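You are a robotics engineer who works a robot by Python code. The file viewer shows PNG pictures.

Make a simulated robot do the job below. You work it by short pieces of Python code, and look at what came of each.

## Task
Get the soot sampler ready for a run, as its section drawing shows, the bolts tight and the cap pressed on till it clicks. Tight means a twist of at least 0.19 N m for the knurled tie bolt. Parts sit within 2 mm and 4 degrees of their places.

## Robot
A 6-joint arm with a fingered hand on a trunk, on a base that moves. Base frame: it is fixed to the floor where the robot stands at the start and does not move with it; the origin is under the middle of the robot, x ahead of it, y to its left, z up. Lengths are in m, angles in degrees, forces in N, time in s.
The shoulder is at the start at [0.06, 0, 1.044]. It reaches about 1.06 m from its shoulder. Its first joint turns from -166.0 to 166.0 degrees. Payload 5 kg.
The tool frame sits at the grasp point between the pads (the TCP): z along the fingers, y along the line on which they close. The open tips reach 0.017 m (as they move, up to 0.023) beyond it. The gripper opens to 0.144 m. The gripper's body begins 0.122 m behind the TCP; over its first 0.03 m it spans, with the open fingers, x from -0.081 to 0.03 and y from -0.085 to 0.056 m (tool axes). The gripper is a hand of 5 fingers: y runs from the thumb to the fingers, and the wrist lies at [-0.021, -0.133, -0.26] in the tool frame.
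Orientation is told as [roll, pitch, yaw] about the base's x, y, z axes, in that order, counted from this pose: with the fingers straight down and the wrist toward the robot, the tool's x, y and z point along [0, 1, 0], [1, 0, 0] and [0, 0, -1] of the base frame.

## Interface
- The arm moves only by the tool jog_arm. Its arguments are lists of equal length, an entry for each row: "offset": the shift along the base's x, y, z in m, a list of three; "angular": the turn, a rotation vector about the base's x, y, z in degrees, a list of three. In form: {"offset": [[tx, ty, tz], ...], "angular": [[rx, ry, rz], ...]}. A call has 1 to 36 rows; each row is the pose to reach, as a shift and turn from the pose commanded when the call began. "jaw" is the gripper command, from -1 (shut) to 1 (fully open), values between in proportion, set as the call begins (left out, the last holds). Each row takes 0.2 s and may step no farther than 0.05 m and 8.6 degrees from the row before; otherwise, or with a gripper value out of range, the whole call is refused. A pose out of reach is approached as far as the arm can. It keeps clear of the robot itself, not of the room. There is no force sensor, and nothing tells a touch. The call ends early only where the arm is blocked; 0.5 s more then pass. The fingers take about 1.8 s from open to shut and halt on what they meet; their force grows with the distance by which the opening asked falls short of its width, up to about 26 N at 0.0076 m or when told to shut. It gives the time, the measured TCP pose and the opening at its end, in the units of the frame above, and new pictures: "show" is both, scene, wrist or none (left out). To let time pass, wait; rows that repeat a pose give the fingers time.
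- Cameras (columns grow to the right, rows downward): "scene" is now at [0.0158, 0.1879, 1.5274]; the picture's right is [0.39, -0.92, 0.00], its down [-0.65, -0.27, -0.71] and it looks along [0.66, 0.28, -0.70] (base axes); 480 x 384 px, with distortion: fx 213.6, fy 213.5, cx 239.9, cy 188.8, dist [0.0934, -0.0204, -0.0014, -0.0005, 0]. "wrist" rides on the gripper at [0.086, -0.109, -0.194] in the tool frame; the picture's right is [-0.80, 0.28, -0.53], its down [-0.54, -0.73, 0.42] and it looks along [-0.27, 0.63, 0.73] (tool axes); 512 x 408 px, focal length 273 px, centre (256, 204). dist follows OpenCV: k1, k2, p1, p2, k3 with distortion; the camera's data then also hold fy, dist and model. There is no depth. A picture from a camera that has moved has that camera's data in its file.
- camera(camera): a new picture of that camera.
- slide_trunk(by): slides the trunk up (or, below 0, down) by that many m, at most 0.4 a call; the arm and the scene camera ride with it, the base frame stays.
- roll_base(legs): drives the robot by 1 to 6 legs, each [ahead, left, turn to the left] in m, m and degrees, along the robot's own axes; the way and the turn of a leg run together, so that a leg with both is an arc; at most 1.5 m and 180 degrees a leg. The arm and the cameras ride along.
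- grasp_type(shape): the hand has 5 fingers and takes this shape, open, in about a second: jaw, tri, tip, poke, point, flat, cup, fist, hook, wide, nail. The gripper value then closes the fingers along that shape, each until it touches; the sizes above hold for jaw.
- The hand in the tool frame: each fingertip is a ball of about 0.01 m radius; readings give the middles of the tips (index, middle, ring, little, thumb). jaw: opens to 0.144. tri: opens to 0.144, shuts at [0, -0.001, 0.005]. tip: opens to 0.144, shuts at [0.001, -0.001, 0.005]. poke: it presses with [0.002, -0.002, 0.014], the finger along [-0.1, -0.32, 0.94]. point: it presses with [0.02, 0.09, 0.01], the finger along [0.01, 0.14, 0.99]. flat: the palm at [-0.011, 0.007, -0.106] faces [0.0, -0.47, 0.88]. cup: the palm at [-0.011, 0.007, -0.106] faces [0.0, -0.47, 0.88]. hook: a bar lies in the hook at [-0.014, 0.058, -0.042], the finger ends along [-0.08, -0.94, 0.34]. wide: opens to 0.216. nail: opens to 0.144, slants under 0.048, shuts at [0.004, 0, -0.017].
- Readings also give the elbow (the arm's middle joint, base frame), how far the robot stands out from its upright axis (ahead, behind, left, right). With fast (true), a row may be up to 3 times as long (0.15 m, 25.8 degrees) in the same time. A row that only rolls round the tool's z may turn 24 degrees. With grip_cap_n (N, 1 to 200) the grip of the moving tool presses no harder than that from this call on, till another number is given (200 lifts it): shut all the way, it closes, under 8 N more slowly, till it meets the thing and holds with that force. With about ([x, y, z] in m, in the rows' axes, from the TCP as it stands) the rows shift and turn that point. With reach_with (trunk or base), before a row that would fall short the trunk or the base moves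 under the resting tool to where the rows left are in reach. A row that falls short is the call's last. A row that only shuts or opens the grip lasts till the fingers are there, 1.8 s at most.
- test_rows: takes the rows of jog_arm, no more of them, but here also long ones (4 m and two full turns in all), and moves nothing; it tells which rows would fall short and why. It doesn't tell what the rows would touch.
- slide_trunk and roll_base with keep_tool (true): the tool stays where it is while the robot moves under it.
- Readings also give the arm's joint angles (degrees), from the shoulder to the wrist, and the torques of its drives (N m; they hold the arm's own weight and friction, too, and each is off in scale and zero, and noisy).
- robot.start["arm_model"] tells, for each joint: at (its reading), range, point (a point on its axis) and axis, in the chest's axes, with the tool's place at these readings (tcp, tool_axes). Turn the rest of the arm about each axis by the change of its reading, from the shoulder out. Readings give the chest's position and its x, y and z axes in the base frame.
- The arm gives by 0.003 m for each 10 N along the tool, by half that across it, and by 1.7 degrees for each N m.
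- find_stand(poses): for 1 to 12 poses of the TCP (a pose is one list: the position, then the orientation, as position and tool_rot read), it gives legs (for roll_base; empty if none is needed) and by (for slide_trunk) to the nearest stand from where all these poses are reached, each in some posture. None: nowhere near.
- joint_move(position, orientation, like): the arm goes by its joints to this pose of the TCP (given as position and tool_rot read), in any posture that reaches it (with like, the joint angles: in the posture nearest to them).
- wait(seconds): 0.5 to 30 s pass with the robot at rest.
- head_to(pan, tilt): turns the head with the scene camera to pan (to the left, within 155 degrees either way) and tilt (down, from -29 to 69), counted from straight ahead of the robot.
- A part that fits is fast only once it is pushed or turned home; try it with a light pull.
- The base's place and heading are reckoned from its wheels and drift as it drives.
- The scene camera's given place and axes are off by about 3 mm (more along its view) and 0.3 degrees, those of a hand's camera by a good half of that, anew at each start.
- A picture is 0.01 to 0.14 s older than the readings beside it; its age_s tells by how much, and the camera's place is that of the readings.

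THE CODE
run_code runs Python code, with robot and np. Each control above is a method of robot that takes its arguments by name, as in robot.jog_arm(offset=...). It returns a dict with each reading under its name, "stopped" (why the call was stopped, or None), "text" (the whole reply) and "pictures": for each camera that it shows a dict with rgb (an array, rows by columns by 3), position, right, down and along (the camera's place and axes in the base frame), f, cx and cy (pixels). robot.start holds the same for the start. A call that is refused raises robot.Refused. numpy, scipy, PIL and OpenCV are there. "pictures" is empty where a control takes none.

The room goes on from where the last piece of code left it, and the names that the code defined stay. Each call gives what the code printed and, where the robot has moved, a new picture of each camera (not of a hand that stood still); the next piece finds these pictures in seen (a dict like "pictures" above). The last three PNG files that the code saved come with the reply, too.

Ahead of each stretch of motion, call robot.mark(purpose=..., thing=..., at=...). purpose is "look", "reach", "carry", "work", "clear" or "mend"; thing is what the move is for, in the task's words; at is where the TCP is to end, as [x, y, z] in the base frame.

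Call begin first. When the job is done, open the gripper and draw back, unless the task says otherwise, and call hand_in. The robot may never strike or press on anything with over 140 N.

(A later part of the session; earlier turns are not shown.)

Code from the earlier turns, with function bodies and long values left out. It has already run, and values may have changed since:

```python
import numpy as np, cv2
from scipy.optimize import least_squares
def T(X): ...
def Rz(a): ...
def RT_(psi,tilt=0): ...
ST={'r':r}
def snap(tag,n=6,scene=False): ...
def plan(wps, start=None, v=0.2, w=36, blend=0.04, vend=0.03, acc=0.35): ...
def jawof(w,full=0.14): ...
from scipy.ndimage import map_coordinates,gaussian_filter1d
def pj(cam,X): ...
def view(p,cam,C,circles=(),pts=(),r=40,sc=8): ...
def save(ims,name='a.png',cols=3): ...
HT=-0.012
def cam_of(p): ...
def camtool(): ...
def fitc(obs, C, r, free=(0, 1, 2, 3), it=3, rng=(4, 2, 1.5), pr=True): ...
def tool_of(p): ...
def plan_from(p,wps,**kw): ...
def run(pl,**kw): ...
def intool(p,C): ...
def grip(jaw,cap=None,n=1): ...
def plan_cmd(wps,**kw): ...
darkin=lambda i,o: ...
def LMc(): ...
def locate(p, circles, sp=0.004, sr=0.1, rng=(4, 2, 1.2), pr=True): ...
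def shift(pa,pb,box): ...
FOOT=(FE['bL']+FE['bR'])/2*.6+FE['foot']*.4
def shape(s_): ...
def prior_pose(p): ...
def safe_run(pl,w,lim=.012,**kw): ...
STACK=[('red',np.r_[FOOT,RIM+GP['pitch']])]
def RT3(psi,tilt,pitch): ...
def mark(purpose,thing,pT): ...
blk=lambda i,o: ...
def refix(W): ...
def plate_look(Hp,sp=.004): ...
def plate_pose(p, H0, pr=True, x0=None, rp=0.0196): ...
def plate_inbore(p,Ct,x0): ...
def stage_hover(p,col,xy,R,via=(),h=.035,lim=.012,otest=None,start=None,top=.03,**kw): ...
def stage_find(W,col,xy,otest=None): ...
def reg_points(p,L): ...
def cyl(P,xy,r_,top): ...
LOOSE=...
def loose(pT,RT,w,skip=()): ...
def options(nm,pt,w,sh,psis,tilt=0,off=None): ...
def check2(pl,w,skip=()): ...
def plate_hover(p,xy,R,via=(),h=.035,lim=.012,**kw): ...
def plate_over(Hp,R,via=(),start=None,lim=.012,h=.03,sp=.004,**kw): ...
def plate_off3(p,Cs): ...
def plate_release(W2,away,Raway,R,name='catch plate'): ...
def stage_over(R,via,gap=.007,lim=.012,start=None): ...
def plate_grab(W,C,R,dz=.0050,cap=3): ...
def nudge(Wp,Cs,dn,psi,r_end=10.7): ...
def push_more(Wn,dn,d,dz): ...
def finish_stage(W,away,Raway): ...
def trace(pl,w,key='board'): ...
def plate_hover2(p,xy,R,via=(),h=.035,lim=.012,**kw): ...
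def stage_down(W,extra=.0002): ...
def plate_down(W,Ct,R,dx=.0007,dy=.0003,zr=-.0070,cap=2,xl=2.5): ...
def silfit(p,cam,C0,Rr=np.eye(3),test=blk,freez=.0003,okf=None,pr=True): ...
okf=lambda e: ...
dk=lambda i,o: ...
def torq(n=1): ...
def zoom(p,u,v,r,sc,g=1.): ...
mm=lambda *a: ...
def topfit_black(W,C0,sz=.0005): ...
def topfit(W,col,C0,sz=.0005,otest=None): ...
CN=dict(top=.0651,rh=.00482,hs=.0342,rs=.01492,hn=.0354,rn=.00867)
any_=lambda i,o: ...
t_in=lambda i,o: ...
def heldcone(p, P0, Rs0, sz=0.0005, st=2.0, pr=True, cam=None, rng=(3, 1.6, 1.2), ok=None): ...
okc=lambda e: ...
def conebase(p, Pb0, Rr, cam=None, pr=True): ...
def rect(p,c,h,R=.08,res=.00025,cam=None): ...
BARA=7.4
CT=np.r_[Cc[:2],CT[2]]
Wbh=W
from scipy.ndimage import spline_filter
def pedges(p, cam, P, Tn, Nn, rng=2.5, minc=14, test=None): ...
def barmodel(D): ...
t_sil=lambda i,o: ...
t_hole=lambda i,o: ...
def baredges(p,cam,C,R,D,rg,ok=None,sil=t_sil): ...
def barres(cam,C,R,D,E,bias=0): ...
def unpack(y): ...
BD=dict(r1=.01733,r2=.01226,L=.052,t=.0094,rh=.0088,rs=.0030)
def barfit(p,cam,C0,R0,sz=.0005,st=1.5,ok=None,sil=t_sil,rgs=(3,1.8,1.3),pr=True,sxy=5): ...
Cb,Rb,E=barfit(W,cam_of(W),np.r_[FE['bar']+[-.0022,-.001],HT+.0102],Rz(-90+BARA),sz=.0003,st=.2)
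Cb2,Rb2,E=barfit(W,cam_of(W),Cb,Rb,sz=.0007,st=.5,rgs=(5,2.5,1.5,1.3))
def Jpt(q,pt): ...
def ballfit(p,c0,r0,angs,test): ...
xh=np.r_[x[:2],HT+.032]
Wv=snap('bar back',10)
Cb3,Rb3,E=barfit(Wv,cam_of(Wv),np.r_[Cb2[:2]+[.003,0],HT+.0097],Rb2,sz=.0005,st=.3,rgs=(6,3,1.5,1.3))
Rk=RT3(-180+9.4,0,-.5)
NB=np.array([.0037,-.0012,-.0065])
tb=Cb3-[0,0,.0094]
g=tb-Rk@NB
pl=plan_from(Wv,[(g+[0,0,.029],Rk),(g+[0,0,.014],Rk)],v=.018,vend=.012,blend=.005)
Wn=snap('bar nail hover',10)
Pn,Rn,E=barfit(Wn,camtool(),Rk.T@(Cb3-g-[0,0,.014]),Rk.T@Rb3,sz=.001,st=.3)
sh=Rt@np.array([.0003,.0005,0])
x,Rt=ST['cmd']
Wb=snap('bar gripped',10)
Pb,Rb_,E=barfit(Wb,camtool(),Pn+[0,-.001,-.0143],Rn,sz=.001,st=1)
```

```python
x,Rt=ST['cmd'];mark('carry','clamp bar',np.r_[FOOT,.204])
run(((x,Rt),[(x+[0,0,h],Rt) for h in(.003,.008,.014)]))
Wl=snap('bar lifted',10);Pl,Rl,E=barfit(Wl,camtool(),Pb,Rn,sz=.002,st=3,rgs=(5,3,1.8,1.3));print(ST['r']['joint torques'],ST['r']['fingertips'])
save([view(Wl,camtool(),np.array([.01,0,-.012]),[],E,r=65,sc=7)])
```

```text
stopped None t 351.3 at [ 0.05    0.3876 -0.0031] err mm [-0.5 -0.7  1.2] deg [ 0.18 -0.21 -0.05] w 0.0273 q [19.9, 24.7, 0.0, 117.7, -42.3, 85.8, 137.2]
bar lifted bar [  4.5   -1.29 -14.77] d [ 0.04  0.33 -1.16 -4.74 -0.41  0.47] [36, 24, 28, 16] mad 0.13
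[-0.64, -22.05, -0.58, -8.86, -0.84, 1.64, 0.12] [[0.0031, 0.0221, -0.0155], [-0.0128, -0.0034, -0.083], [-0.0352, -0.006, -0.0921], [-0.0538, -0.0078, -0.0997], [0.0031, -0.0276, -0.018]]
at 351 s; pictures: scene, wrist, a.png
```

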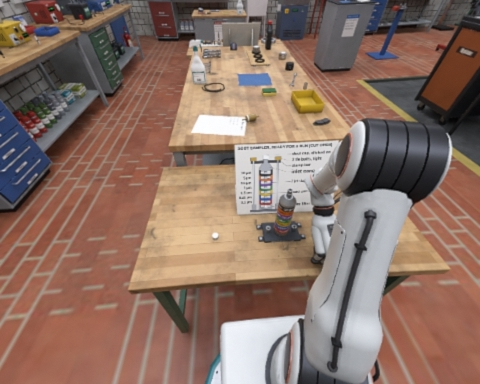

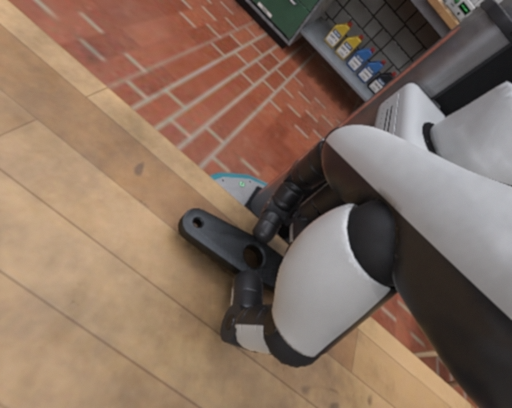

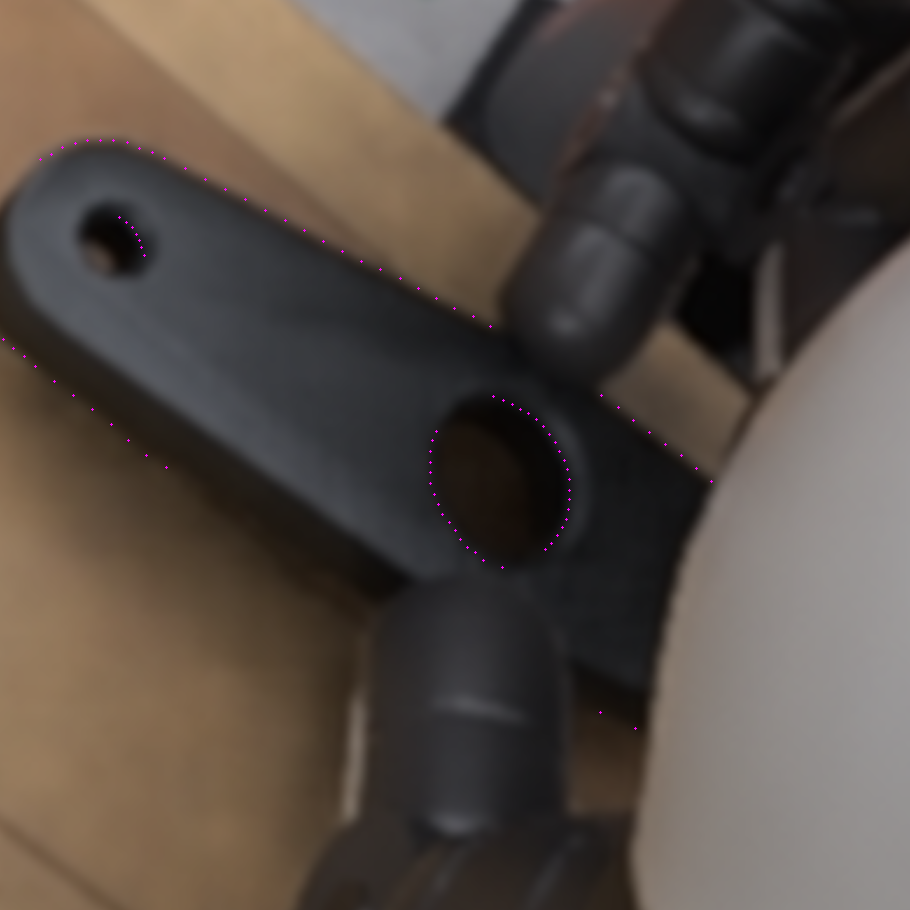

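```python
ST['r']=robot.wait(seconds=1.5)
Wl2=snap('bar held',10);Pl2,Rl2,E=barfit(Wl2,camtool(),Pb,Rn,sz=.002,st=3,rgs=(5,3,1.8,1.3));print(ST['r']['grip_width'],ST['r']['fingertips'],shift(Wl,Wl2,(186,212,210,234)),shift(Wl,Wl2,(240,242,266,268)))
```

```text
bar held bar [  4.52  -1.21 -14.68] d [ 0.06  0.24 -1.25 -4.55 -0.16  0.34] [37, 23, 27, 16] mad 0.13
0.0273 [[0.0031, 0.0221, -0.0155], [-0.0128, -0.0034, -0.083], [-0.0352, -0.006, -0.0921], [-0.0538, -0.0078, -0.0997], [0.0031, -0.0276, -0.018]] (array([-0.04,  0.03]), 0.999) (array([-0.02, -0.03]), 0.994)
at 353 s; pictures: scene, wrist
```

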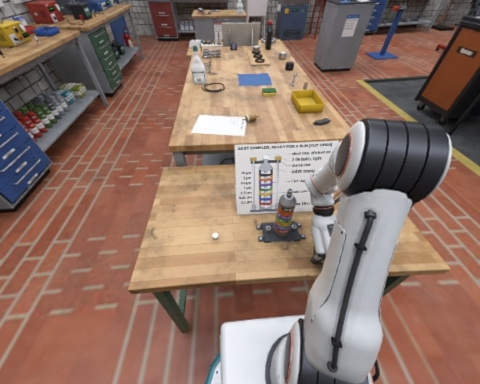

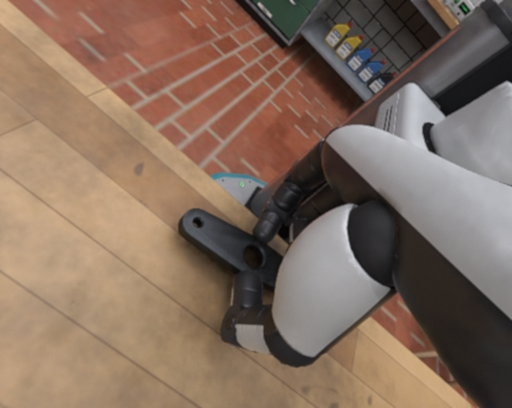

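```python
Rbw=Rz(-90+.06);Rs=Rbw@Rl2.T;hovb=CT+[0,0,.007+.0094];hov=hovb-Rs@Pl2
c=ST['cmd'][0].copy();Rk=ST['cmd'][1]
pl=plan([(c+[.012,0,.05],Rk),(np.array([.10,.395,.255]),Rs),(hov+[-.005,-.02,.018],Rs),(hov,Rs)],start=ST['cmd'],v=.15,blend=.05,acc=.2)
print(check2(pl,.029))
Pm,_,_=barmodel(BD);Pm=np.vstack([Pm,Pm-[0,0,.0094]])
print('bar vs stack',min(LOOSE['stack'](p+(Pl2+Pm@Rl2.T)@R.T).min() for p,R in pl[1]))
safe_run(pl,.029)
W=snap('bar over',10);Wbo=W;El=locate(W,LMc(),sp=.003)
t_any=lambda i,o:i.mean()<100 and o.mean()>i.mean()+15
Po,Ro,E=barfit(W,camtool(),Pl2,Rl2,sz=.0007,st=2,sil=t_any);x,Rt=tool_of(W)
print('bar - neck',(x+Rt@Po-CT)*1e3,'axes',(Rt@Ro).round(4))
save([view(W,camtool(),np.array([.01,0,.01]),[],E+[e[0] for e in El],r=110,sc=5)])
```

```text
loose {'stack': -0.001}
-0.001
bar vs stack 0.0061600000000000266
rows 18 ikerr 0.00 maxdq 6 q_end [  4.  18.   0.  87. -54. 138. 125.] elbow max 117 q6 min 88 q7 114..136 {}
stopped None t 356.9 at [0.1796 0.532  0.2392] err mm [ 0.7 -0.3 -1.2] deg [-0.17 -0.04  0.24] w 0.0251 q [3.7, 17.8, 0.0, 87.0, -53.7, 137.6, 125.2]
fix [ 0.47  2.26  0.02  0.02 -0.91  0.88] [(65, 0.15), (72, 0.13), (72, 0.08), (72, 0.14), (43, 0.08), (72, 0.1)]
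bar over bar [  4.99  -2.09 -13.28] d [ 0.48  0.99 -1.33  1.75  0.66  0.29] [40, 38, 26, 11, 11] mad 0.24
bar - neck [ 2.3061  1.4822 13.8627] axes [[ 0.0113  0.9994 -0.032 ]
 [-0.9999  0.011  -0.0089]
 [-0.0085  0.0321  0.9994]]
at 357 s; pictures: scene, wrist, a.png
```

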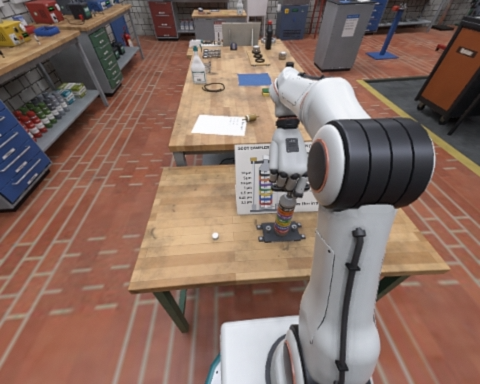

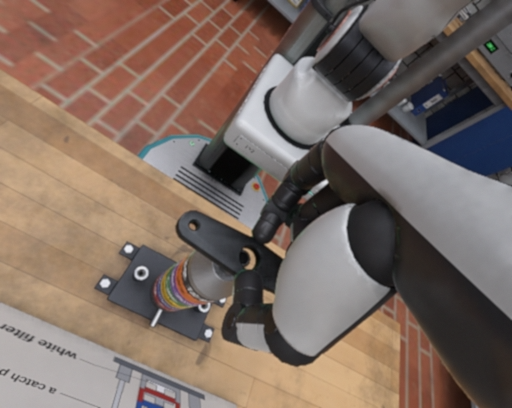

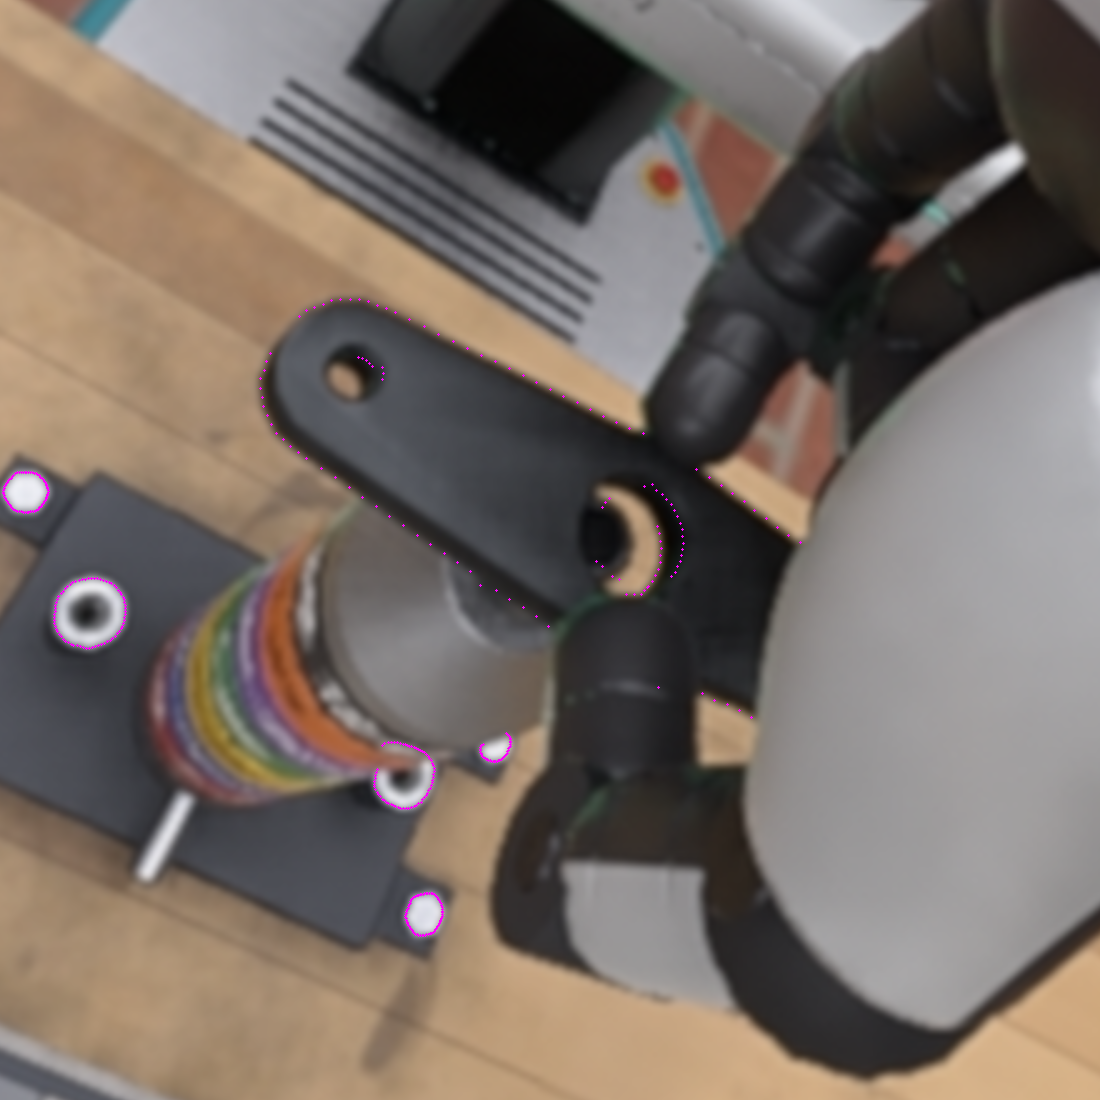

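```python
okb=lambda uv:~((uv[:,0]>232)&(uv[:,0]<264)&(uv[:,1]>268))
for sz,st in((.0007,2),(.003,5)):
    Po,Ro,E=barfit(W,camtool(),Pl2+[0,0,.001],Rl2,sz=sz,st=st,sil=t_any,ok=okb);print('bar - neck',((x+Rt@Po-CT)*1e3).round(2),'normal',(Rt@Ro)[:,2].round(4),'yaw',np.degrees(np.arctan2(*(Rt@Ro)[[1,0],0])).round(2))
cam=cam_of(W);Cb_,E2=conebase(W,CT-[0,0,CN['top']],np.eye(3),cam=cam);print((Cb_[:2]-FOOT)*1e3)
Cs,Es=topfit(W,'black',STACK[-1][1],sz=.0002);print((Cs[:2]-FOOT)*1e3)
save([view(W,cam,CT-[0,0,.02],[(CT,CN['rh']),(CT,.008),(CT-[0,0,CN['top']-CN['hs']],CN['rs'])],E+E2+Es,r=55,sc=9)])
```

```text
bar over bar [  5.07  -1.52 -12.38] d [ 0.55  0.41 -1.27  1.64  1.67 -0.07] [39, 35, 25, 5, 9] mad 0.17
bar - neck [ 1.81  1.4  12.92] normal [-0.03   -0.0263  0.9992] yaw -89.69
bar over bar [  5.42  -1.84 -11.12] d [ 0.91  0.82 -2.51 -8.14  5.03 -1.29] [39, 34, 22, 11, 19] mad 0.16
bar - neck [ 2.22  1.05 11.69] normal [ 0.1394 -0.0851  0.9866] yaw -91.29
bar over base [179.76 526.79 173.56] [ 0.86 -0.98 -0.15] [(46, 0.01, 0.48), (2, -0.03, 0.02)]
[-0.0354 -1.4301]
top black rel mm [-0.75  0.81 -0.  ] [0, 40]
[-1.2997  0.1099]
at 357 s; pictures: a.png
```

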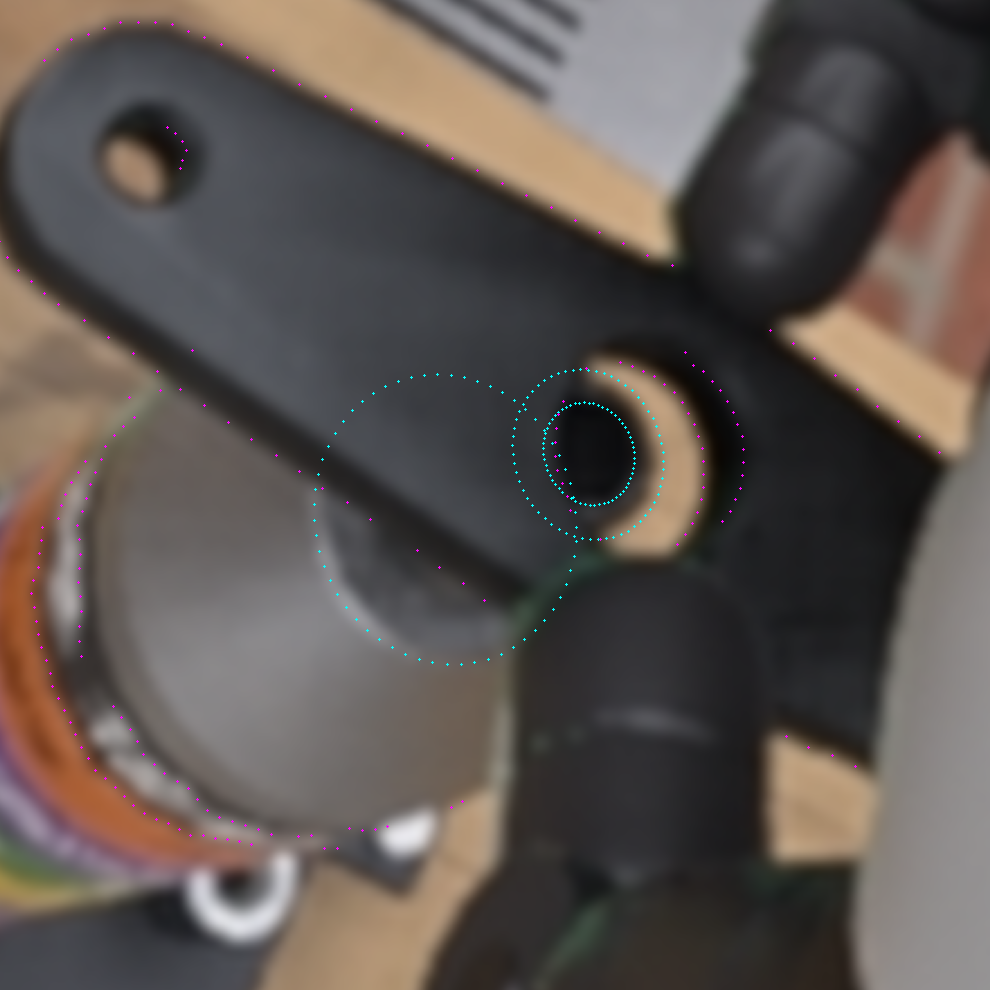

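```python
def barview(p,C,R,r=50,sc=9,g=.55,c=(230,245)):
    im=zoom(p,c[0],c[1],r,sc,g).copy();P,N,K=barmodel(BD)
    for low,col in((0,(0,255,255)),(1,(255,0,255))):
        for q in (pj(camtool(),C+P@R.T-R[:,2]*BD['t']*low)-[c[0]-r,c[1]-r])*sc: cv2.circle(im,(int(round(q[0])),int(round(q[1]))),1,col,-1)
    return im
t_sil2=lambda i,o:i.mean()<90 and o.mean()>i.mean()+25
okb=lambda uv:~((uv[:,0]>207)&(uv[:,1]>250+(uv[:,0]-207)*.0)&(uv[:,0]<236))&~((uv[:,0]>=236)&(uv[:,0]<264)&(uv[:,1]>268))
for sz,st in((.003,5),(.001,3)):
    Po,Ro,E=barfit(W,camtool(),Pl2+[0,0,.001],Rl2,sz=sz,st=st,sil=t_sil2,ok=okb,rgs=(2.5,1.5,1.2));print('bar - neck',((x+Rt@Po-CT)*1e3).round(2),'normal',(Rt@Ro)[:,2].round(4),'yaw',np.degrees(np.arctan2(*(Rt@Ro)[[1,0],0])).round(2))
save([barview(Wb,Pb,Rb_,r=53),barview(W,Po,Ro,r=53)])
```

```text
bar over bar [  5.1   -0.56 -10.99] d [ 0.58 -0.45 -2.73  2.2   3.36 -0.73] [39, 25, 24, 6, 7] mad 0.16
bar - neck [ 0.95  1.36 11.46] normal [-0.04   -0.0557  0.9976] yaw -90.31
bar over bar [  5.17  -1.03 -11.67] d [ 0.66 -0.02 -2.02  1.96  2.92 -0.59] [39, 26, 26, 6, 7] mad 0.18
bar - neck [ 1.38  1.29 12.18] normal [-0.0357 -0.0481  0.9982] yaw -90.19
at 357 s; pictures: a.png
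```

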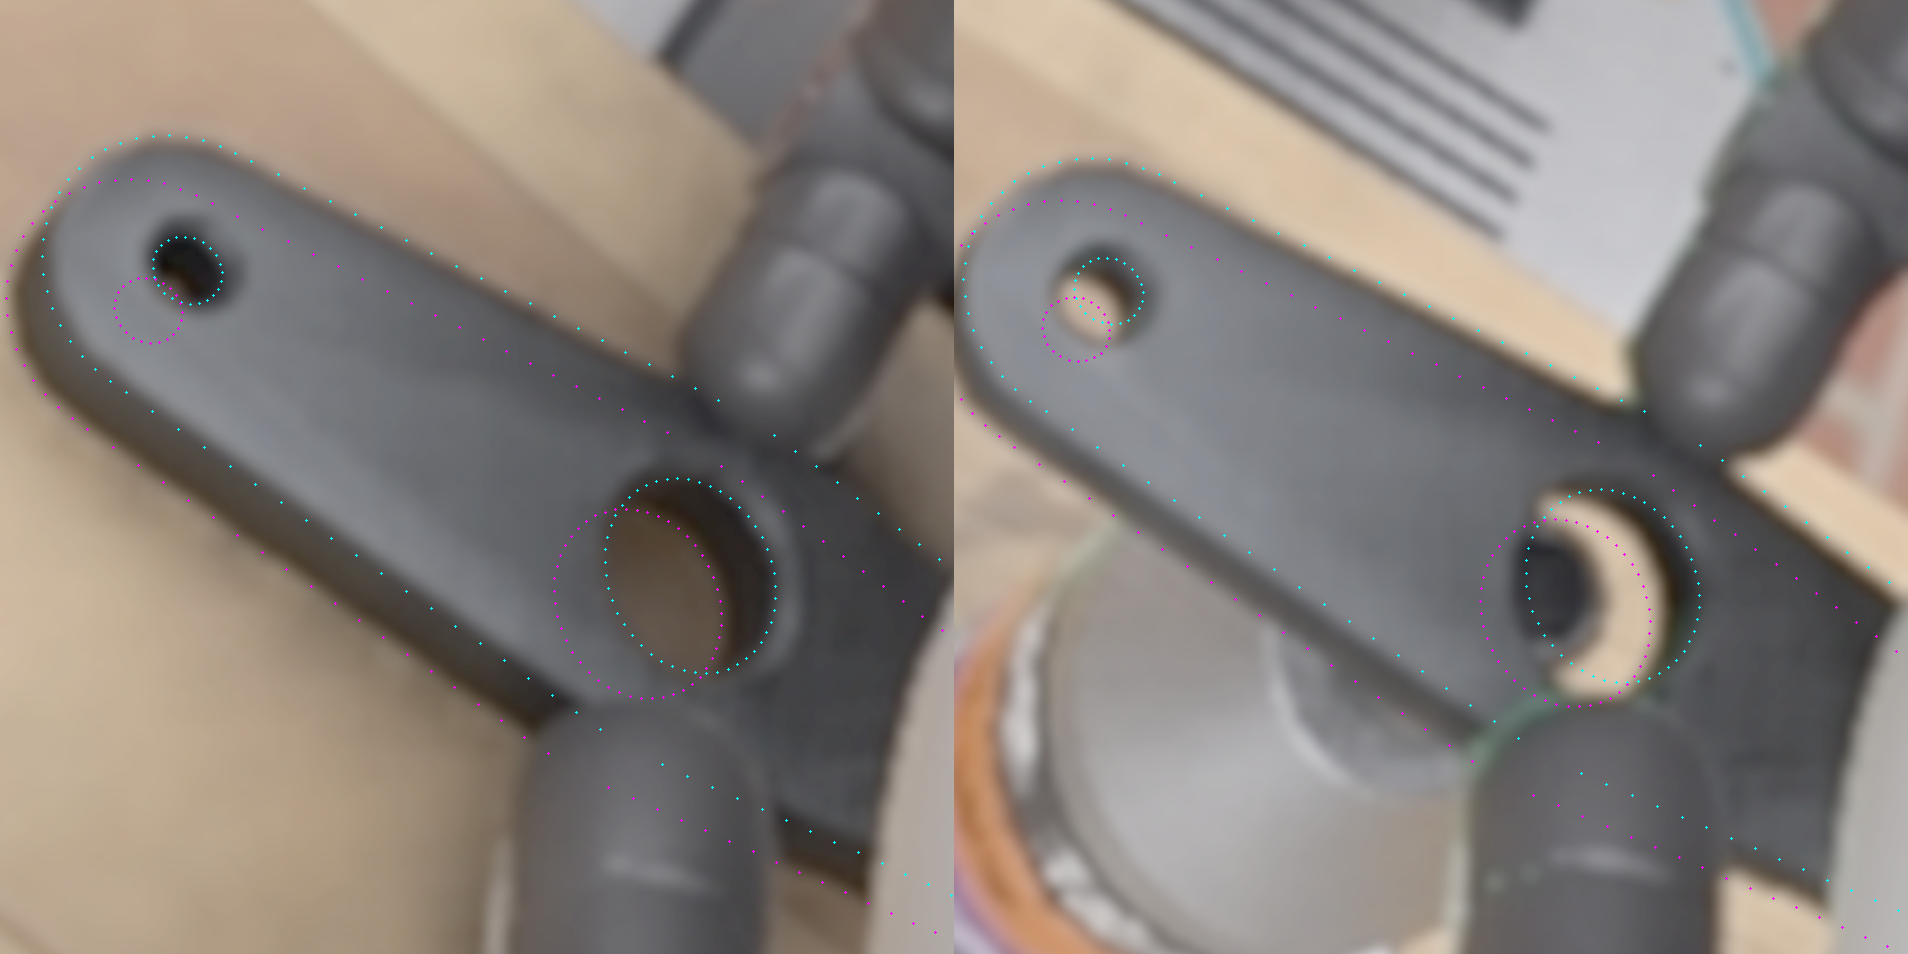

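```python
def lin(p):
    if 'lin' not in p:
        L_=(p['rgb'].astype(np.float32)/255)**2.2;p['lin']=[spline_filter(L_[...,c],3,output=np.float32) for c in range(3)]
    return p['lin']
def ledges(p,cam,P,Tn,Nn,rng,sign,minr=1.25,test=None):
    # edges in linear light; sign=+1: brighter outside (along Nn), -1: darker outside, 0: either
    uv=pj(cam,P);t=pj(cam,P+Tn*1e-4)-uv;n=np.c_[t[:,1],-t[:,0]];n/=np.linalg.norm(n,axis=1)[:,None];n*=np.sign(((pj(cam,P+Nn*1e-4)-uv)*n).sum(1))[:,None];tt=np.c_[-n[:,1],n[:,0]]
    d=np.arange(-rng-1.5,rng+1.51,.125);S_=lin(p);I=0
    for o in(-.7,0,.7):
        G=uv[:,None]+o*tt[:,None]+d[None,:,None]*n[:,None];I=I+np.stack([map_coordinates(S_[c],[G[...,1],G[...,0]],order=3,prefilter=False,mode='nearest') for c in range(3)],-1)/3
    I=np.maximum(I,1e-5);Y=I.mean(2);g=gaussian_filter1d(Y,3,axis=1,order=1);g=np.abs(g) if sign==0 else g*sign;ix=[];out=[];Ig=I**(1/2.2)*255
    for i in range(len(P)):
        if not(3<uv[i,0]<508 and 3<uv[i,1]<404): continue
        gi=g[i];ks=[k for k in range(12,len(d)-12) if gi[k]>0 and gi[k]>=gi[k-1] and gi[k]>gi[k+1] and max(Y[i,k-10]/Y[i,k+10],Y[i,k+10]/Y[i,k-10])>minr and (test is None or test(Ig[i,k-12],Ig[i,k+12]))]
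        if not ks: continue
        k=max(ks,key=lambda k:gi[k]*np.exp(-(d[k]/rng)**2*.7));ix.append(i);out.append(uv[i]+(d[k]+.0625*(gi[k-1]-gi[k+1])/(gi[k-1]-2*gi[k]+gi[k+1]))*n[i])
    ix=np.array(ix,int);return ix,np.array(out).reshape(-1,2),n[ix]
# classes: kind, faces camera?, sign, radial offset key, depth key
CL={'A':(0,-1,1,None,None),'B':(0,1,-1,'oB',None),'C':(0,1,1,None,'t'),'D':(1,1,-1,'oD',None),'F':(1,1,1,'oF','t'),'G':(2,1,-1,'oG',None),'H':(2,-1,0,'oH',None),'E':(1,-1,0,'oE',None)}
B2=dict(r1=.0170,r2=.0120,L=.052,rh=.0095,rs=.0037,t=.0090,oB=0,oD=0,oF=0,oG=0,oH=0,oE=0)
def cpts(D,cl,I=None):
    P,N,K=barmodel(D);k,fc,sg,ok_,dk_=CL[cl];P=P+N*(D[ok_] if ok_ else 0)-[0,0,D[dk_] if dk_ else 0];return (P,N,K) if I is None else P[I]
def bedges(p,cam,C,R,D,rg,ok,cls):
    out=[]
    for cl in cls:
        P,N,K=cpts(D,cl);k,fc,sg,_,_=CL[cl];Pw=C+P@R.T;Nw=N@R.T;v=cam[0]-Pw;v/=np.linalg.norm(v,axis=1)[:,None];face=(v*Nw).sum(1)*fc
        I=np.where((K==k)&(face>(.05 if cl=='A' else .22)))[0]
        if not len(I): continue
        ix,uv,n=ledges(p,cam,Pw[I],np.cross(Nw,R[:,2])[I],Nw[I],rg,sg)
        if len(ix): m=ok(uv);ix,uv,n=ix[m],uv[m],n[m]
        if len(ix): out.append((cl,I[ix],uv,n))
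    return out
def bres(cam,C,R,D,E): return [((uv-pj(cam,C+cpts(D,cl,I)@R.T))*n).sum(1) for cl,I,uv,n in E]
def okhand(p):
    T_=np.array(p['read']['fingertips']);q=pj(camtool(),T_[[0,4]])
    return lambda uv:(np.linalg.norm(uv-q[0],axis=1)>14)&(np.linalg.norm(uv-q[1],axis=1)>18)&~((uv[:,0]>q[1,0]-19)&(uv[:,1]>q[1,1]))&(uv[:,0]<281-(uv[:,1]-255)*.3)&~((uv[:,0]>q[0,0])&(uv[:,1]<q[0,1]))
cal=[(Wn,Pn,Rn),(Wv,intool(Wv,Cb3),tool_of(Wv)[1].T@Rb3),(Wbh,intool(Wbh,Cb),tool_of(Wbh)[1].T@Rb),(Wb,Pb,Rn)]
keys=['r1','r2','t','oB','oD','oF','oG','oH','oE'];y=np.r_[[B2[k]*1e3 for k in keys],np.zeros(16)];nk=len(keys)
def unp(y): return {**B2,**dict(zip(keys,y[:nk]*1e-3))},[(P+R@y[nk+4*i:nk+4*i+3]*1e-3,R@Rz(y[nk+4*i+3])) for i,(p,P,R) in enumerate(cal)]
for rg in(2.5,1.6,1.2):
    D,Ps=unp(y);Es=[bedges(c[0],camtool(),C,R,D,rg,okhand(c[0]),'ABDFGHE') for c,(C,R) in zip(cal,Ps)]
    def f(y): D,Ps=unp(y);return np.concatenate([np.concatenate(bres(camtool(),C,R,D,E)) for (C,R),E in zip(Ps,Es)]+[y[nk+2::4]*.7,y[3:nk]*.1])
    R_=least_squares(f,y,loss='cauchy',f_scale=.3);y=R_.x
B2,Ps=unp(y);print({k:round(v*1e3,2) for k,v in B2.items()},y[nk:].reshape(4,4).round(2),np.median(np.abs(R_.fun)))
def barfit2(p,cam,C0,R0,sz=.002,st=6,cls='ABCDFGH',rgs=(3,2,1.3),ok=None,x0=None,pr=True):
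    x=np.zeros(6) if x0 is None else np.array(x0,float);pose=lambda x:(C0+R0@x[:3]*1e-3,R0@cv2.Rodrigues(np.radians(x[3:]))[0])
    for rg in rgs:
        E=bedges(p,cam,*pose(x),B2,rg,ok or okhand(p),cls);sg=.8 if rg>2 else .3;rob=lambda e:np.sign(e)*np.sqrt(2*np.log1p(e*e/2))
        x=least_squares(lambda x:np.r_[rob(np.concatenate(bres(cam,*pose(x),B2,E))/sg)*.45,x[:2]/4,x[2]/(sz*1e3),x[3:5]/st,x[5]/5],x).x
    if pr: print(p['tag'],(pose(x)[0]*1e3).round(2),'d',x.round(2),[(e[0],len(l),round(float(np.median(l)),2),round(float(l.std()),2)) for e,l in zip(E,bres(cam,*pose(x),B2,E))])
    return (*pose(x),[e[2] for e in E])
P_,R_0=Ps[3];ims=[]
for p,x0_,cls in((Wb,None,'ABDFGH'),(Wl2,[0,0,-1,-4,0,0],'ABDFGH'),(W,[0,0,-2,-4,0,0],'ABCDFGH'),(W,[0,0,-3,-9,3,0],'ABCDFGH')):
    Po,Ro,E=barfit2(p,camtool(),P_,R_0,x0=x0_,cls=cls);ims.append(view(p,camtool(),np.array([.022,0,-.014]),[],E,r=55,sc=8))
save(ims,cols=2)
```

```text
{'r1': np.float64(17.03), 'r2': np.float64(12.09), 'L': 52.0, 'rh': 9.5, 'rs': 3.7, 't': np.float64(10.01), 'oB': np.float64(-0.5), 'oD': np.float64(0.6), 'oF': np.float64(0.47), 'oG': np.float64(0.54), 'oH': np.float64(-0.56), 'oE': np.float64(-0.97)} [[-0.14 -0.09  0.38  0.  ]
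 [ 0.02 -0.17  0.19  0.09]
 [-0.1  -0.11  0.13 -0.02]
 [-0.07 -0.01  0.76  0.35]] 0.06721646923206516
bar gripped [  4.43  -0.9  -16.65] d [ 0.03 -0.06 -0.04  0.16  0.21 -0.09] [('A', 27, 0.01, 0.11), ('B', 31, 0.02, 0.07), ('D', 19, 0.04, 0.22), ('F', 19, 0.01, 0.08), ('G', 4, 0.03, 0.07), ('H', 9, 0.03, 0.09)]
bar held [  4.59  -1.09 -15.78] d [ 0.2   0.13 -0.92 -1.39 -0.24  0.26] [('A', 31, 0.05, 0.16), ('B', 31, -0.0, 0.06), ('D', 15, 0.06, 0.3), ('F', 19, 0.03, 0.23), ('G', 4, 0.05, 0.07), ('H', 9, -0.14, 0.18)]
bar over [  5.3   -1.98 -12.47] d [ 0.93  1.01 -4.22 -9.22  1.66 -0.04] [('A', 33, -0.07, 0.09), ('B', 26, 0.01, 0.07), ('C', 26, 0.02, 0.12), ('D', 17, 0.09, 0.29), ('F', 17, -0.12, 0.16), ('G', 1, 0.64, 0.0), ('H', 7, 0.93, 0.54)]
bar over [  5.3   -2.   -12.49] d [ 0.93  1.03 -4.2  -9.22  1.63 -0.03] [('A', 33, -0.07, 0.09), ('B', 26, 0.01, 0.08), ('C', 26, 0.02, 0.12), ('D', 16, 0.08, 0.3), ('F', 17, -0.11, 0.16), ('G', 1, 0.66, 0.0), ('H', 7, 0.92, 0.55)]
at 357 s; pictures: a.png
```

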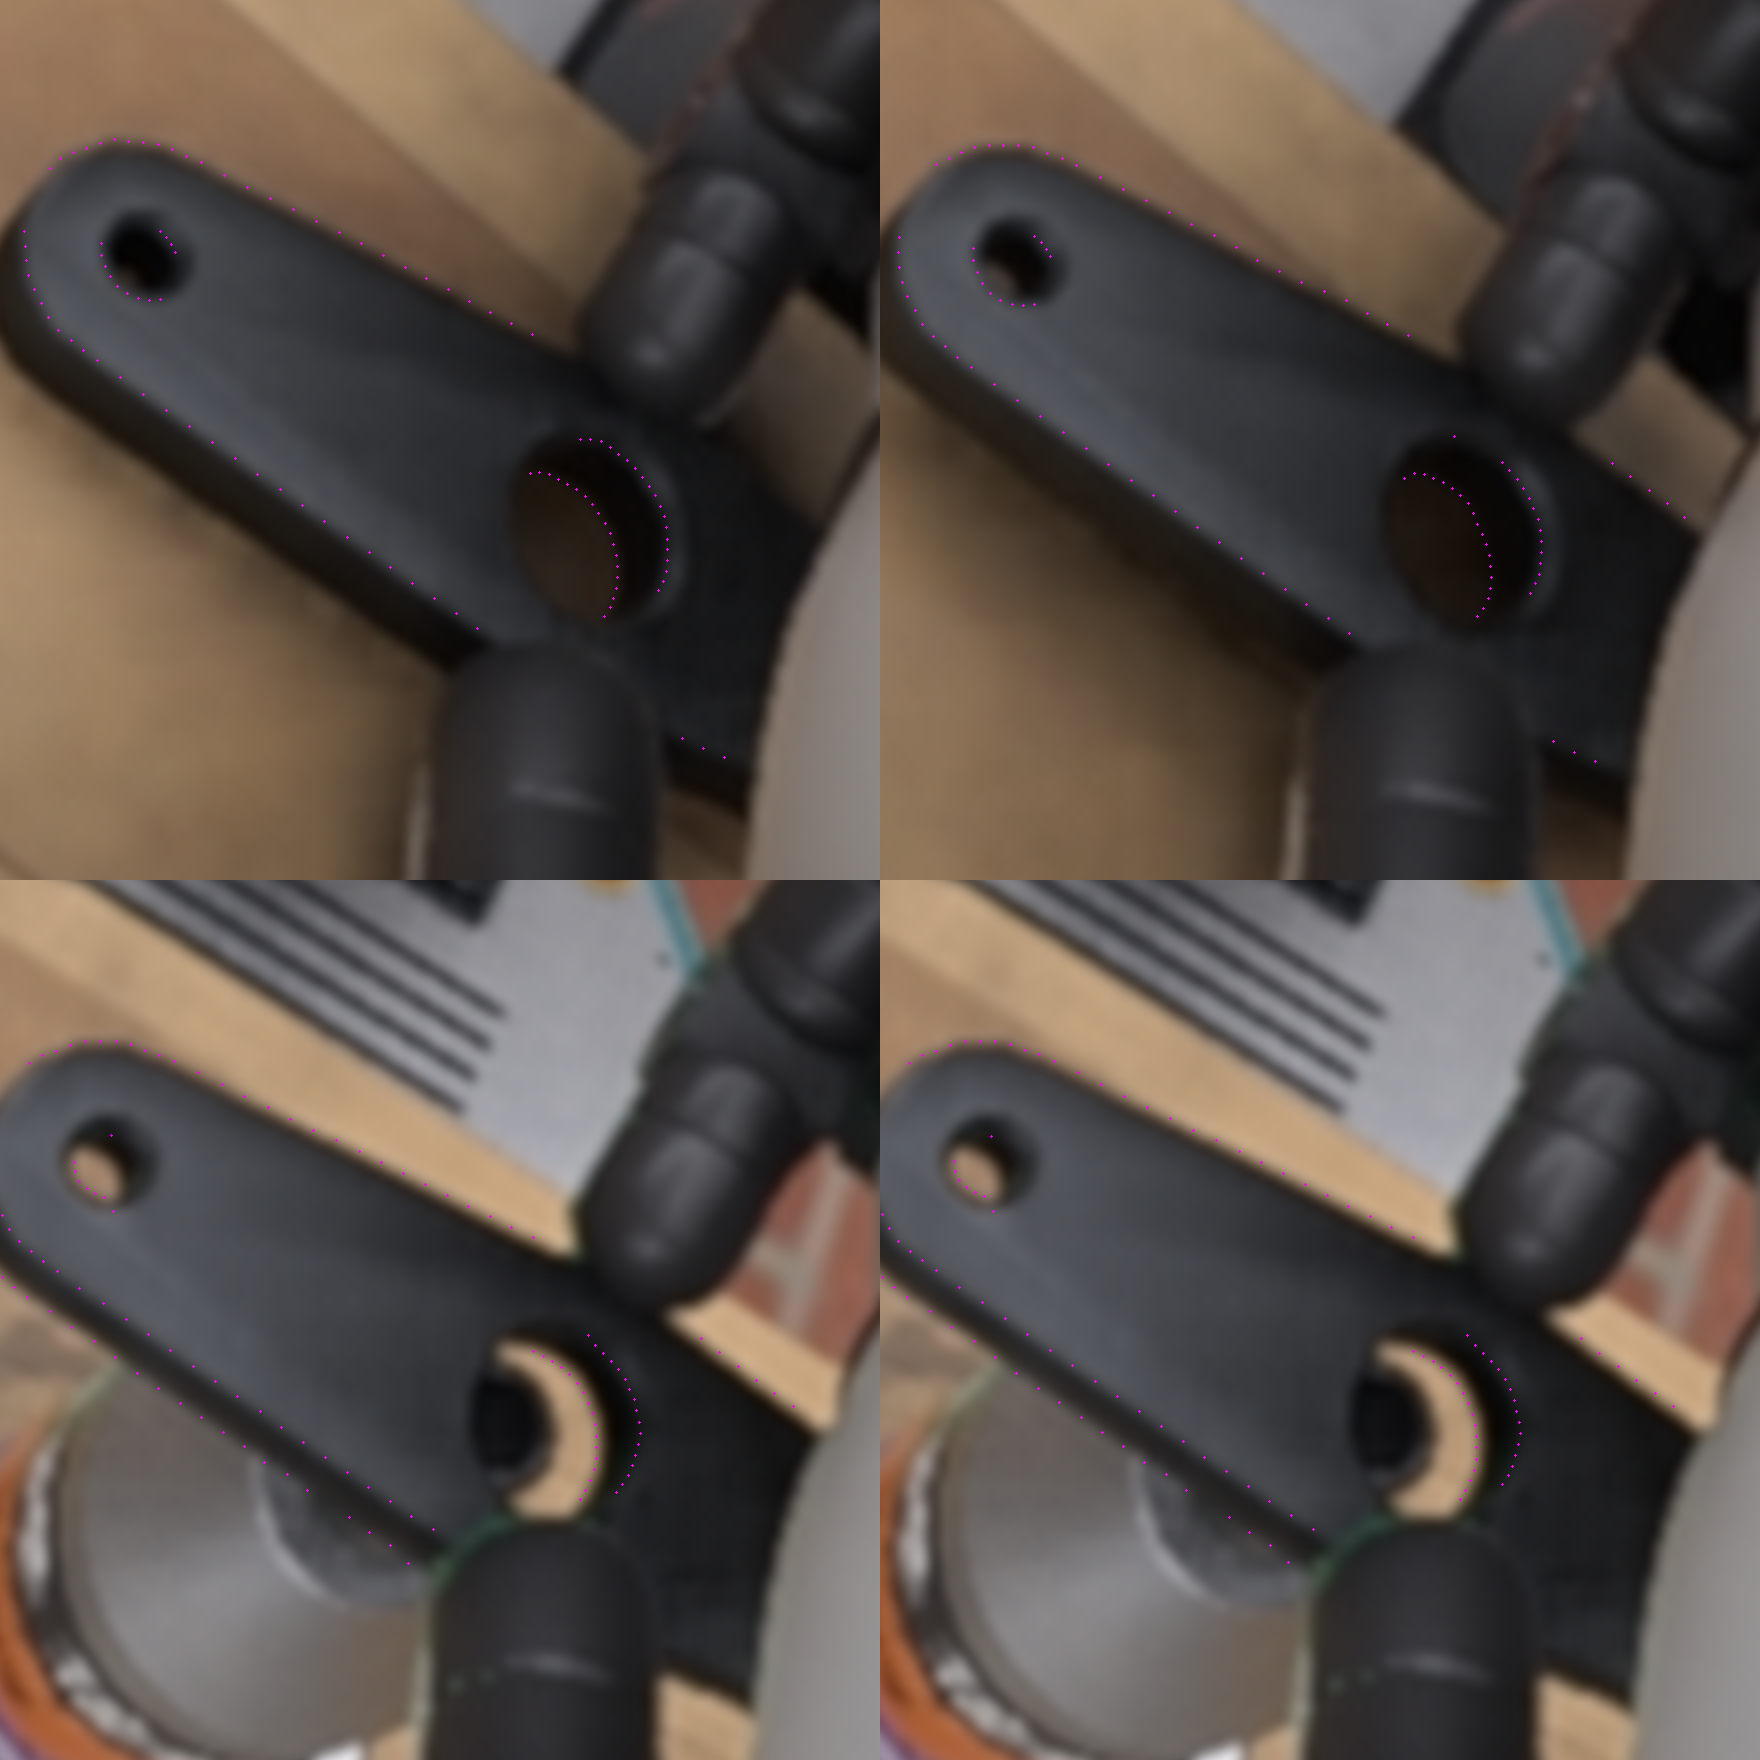

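```python
x,Rt=tool_of(W);print('bar - neck',((x+Rt@Po-CT)*1e3).round(2),'normal',(Rt@Ro)[:,2].round(4))
Rs=Rbw@Ro.T;at_=lambda h:CT+[0,0,h]-Rs@Po
pl=plan_from(W,[(at_(.0125),Rs),(at_(-.002),Rs)],v=.02,w=12,vend=.015,blend=.002);safe_run(pl,.029)
W=snap('bar on neck',10);El=locate(W,LMc(),sp=.002);x,Rt=tool_of(W)
Pq,Rq,E=barfit2(W,camtool(),Po,Ro,cls='ABCD',st=4)
print('bar - neck',((x+Rt@Pq-CT)*1e3).round(2),'normal',(Rt@Rq)[:,2].round(4),'yaw',np.degrees(np.arctan2(*(Rt@Rq)[[1,0],0])).round(2),ST['r']['joint torques'])
Cn,rn_,En=fitc([(W,'all',darkin)],CT,CN['rh'],free=(0,1),rng=(3,2,1.3));print((Cn-CT)*1e3)
save([view(W,camtool(),np.array([.015,0,-.005]),[],E+[En[0][1]],r=60,sc=8)])
```

```text
bar - neck [ 2.27  1.17 13.07] normal [ 0.0801 -0.0274  0.9964]
rows 6 ikerr 0.00 maxdq 4 q_end [  3.  14.   0.  93. -47. 126. 135.] elbow max 93 q6 min 126 q7 129..135 {}
stopped None t 358.5 at [0.1786 0.5324 0.2258] err mm [-0.3 -0.2  1.9] deg [ 0.3   0.19 -0.05] w 0.0246 q [3.4, 14.3, 0.0, 92.7, -46.6, 126.0, 134.1]
fix [ 0.75  1.16 -1.3  -0.13 -0.59  1.52] [(32, 0.06), (72, 0.09), (72, 0.1), (72, 0.1), (72, 0.08)]
bar on neck [  5.29  -1.94 -12.39] d [ 0.   -0.04 -0.11  0.96  0.12  0.4 ] [('A', 33, -0.04, 0.08), ('B', 26, 0.0, 0.05), ('C', 27, -0.03, 0.12), ('D', 6, -0.53, 0.63)]
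bar - neck [ 0.41  0.71 -1.57] normal [-0.014  -0.0072  0.9999] yaw -89.5 [-0.1, -22.56, -0.73, -14.55, -0.27, 1.27, 0.01]
C [0.1789 0.5277 0.2387] h 248.11 r 4.82 n [72] mad 0.16
[-0.0458 -0.0353  0.    ]
at 358 s; pictures: scene, wrist, a.png
```

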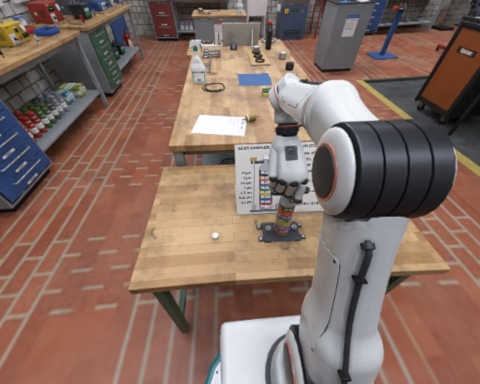

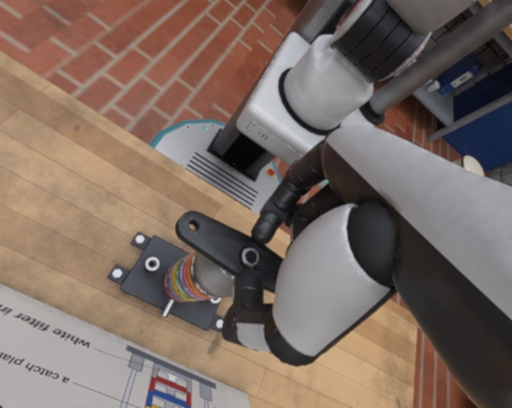

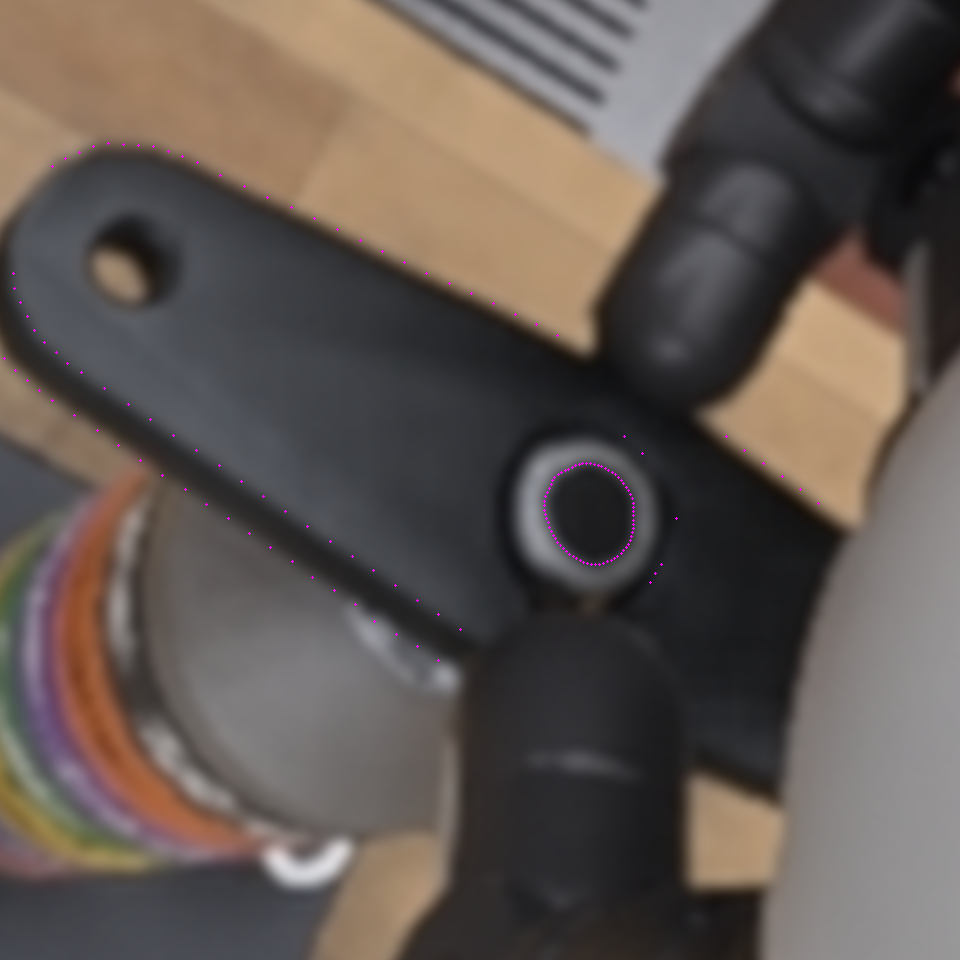

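```python
Rm=Ro@cv2.Rodrigues(np.radians([.7,.1,.35]))[0];Rs=Rbw@Rm.T;at_=lambda h:CT+[0,0,h]-Rs@Pq
pl=plan_from(W,[(at_(-.004),Rs),(at_(-.0205),Rs)],v=.018,w=12,vend=.012,blend=.001);run(pl)
W2=snap('bar seated',10);El=locate(W2,LMc(),sp=.002);x2,Rt2=tool_of(W2)
Pr,Rr_,E=barfit2(W2,camtool(),Pq,Rq,cls='ABC',st=4)
print('bar - neck',((x2+Rt2@Pr-CT)*1e3).round(2),'normal',(Rt2@Rr_)[:,2].round(4),'yaw',np.degrees(np.arctan2(*(Rt2@Rr_)[[1,0],0])).round(2),ST['r']['joint torques'])
Cn,rn_,En=fitc([(W2,'all',darkin)],CT,CN['rh'],free=(0,1),rng=(3,2,1.3));print((Cn-CT)*1e3)
save([view(W2,camtool(),np.array([.015,0,-.005]),[],E+[En[0][1]],r=60,sc=8)])
```

```text
stopped None t 360.1 at [0.1765 0.5307 0.2075] err mm [-2.3 -1.9  2. ] deg [-0.21 -0.02 -0.18] w 0.0247 q [3.3, 15.4, 0.0, 94.0, -44.9, 122.9, 136.8]
fix [ 2.04  1.83 -0.92  0.39 -1.38  0.92] [(35, 0.1), (72, 0.11), (72, 0.1), (72, 0.09)]
bar seated [  5.06  -1.69 -12.3 ] d [-0.23 -0.23 -0.13 -0.19  0.5   0.33] [('A', 33, -0.01, 0.09), ('B', 27, 0.01, 0.12), ('C', 27, 0.01, 0.11)]
bar - neck [ -0.35   0.22 -19.58] normal [-0.0029 -0.0058  1.    ] yaw -89.7 [0.88, -21.46, -0.59, -13.15, -0.79, 0.95, 0.07]
C [0.1787 0.5277 0.2387] h 248.11 r 4.82 n [72] mad 0.22
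[-0.1622 -0.019   0.    ]
at 360 s; pictures: scene, wrist, a.png
```

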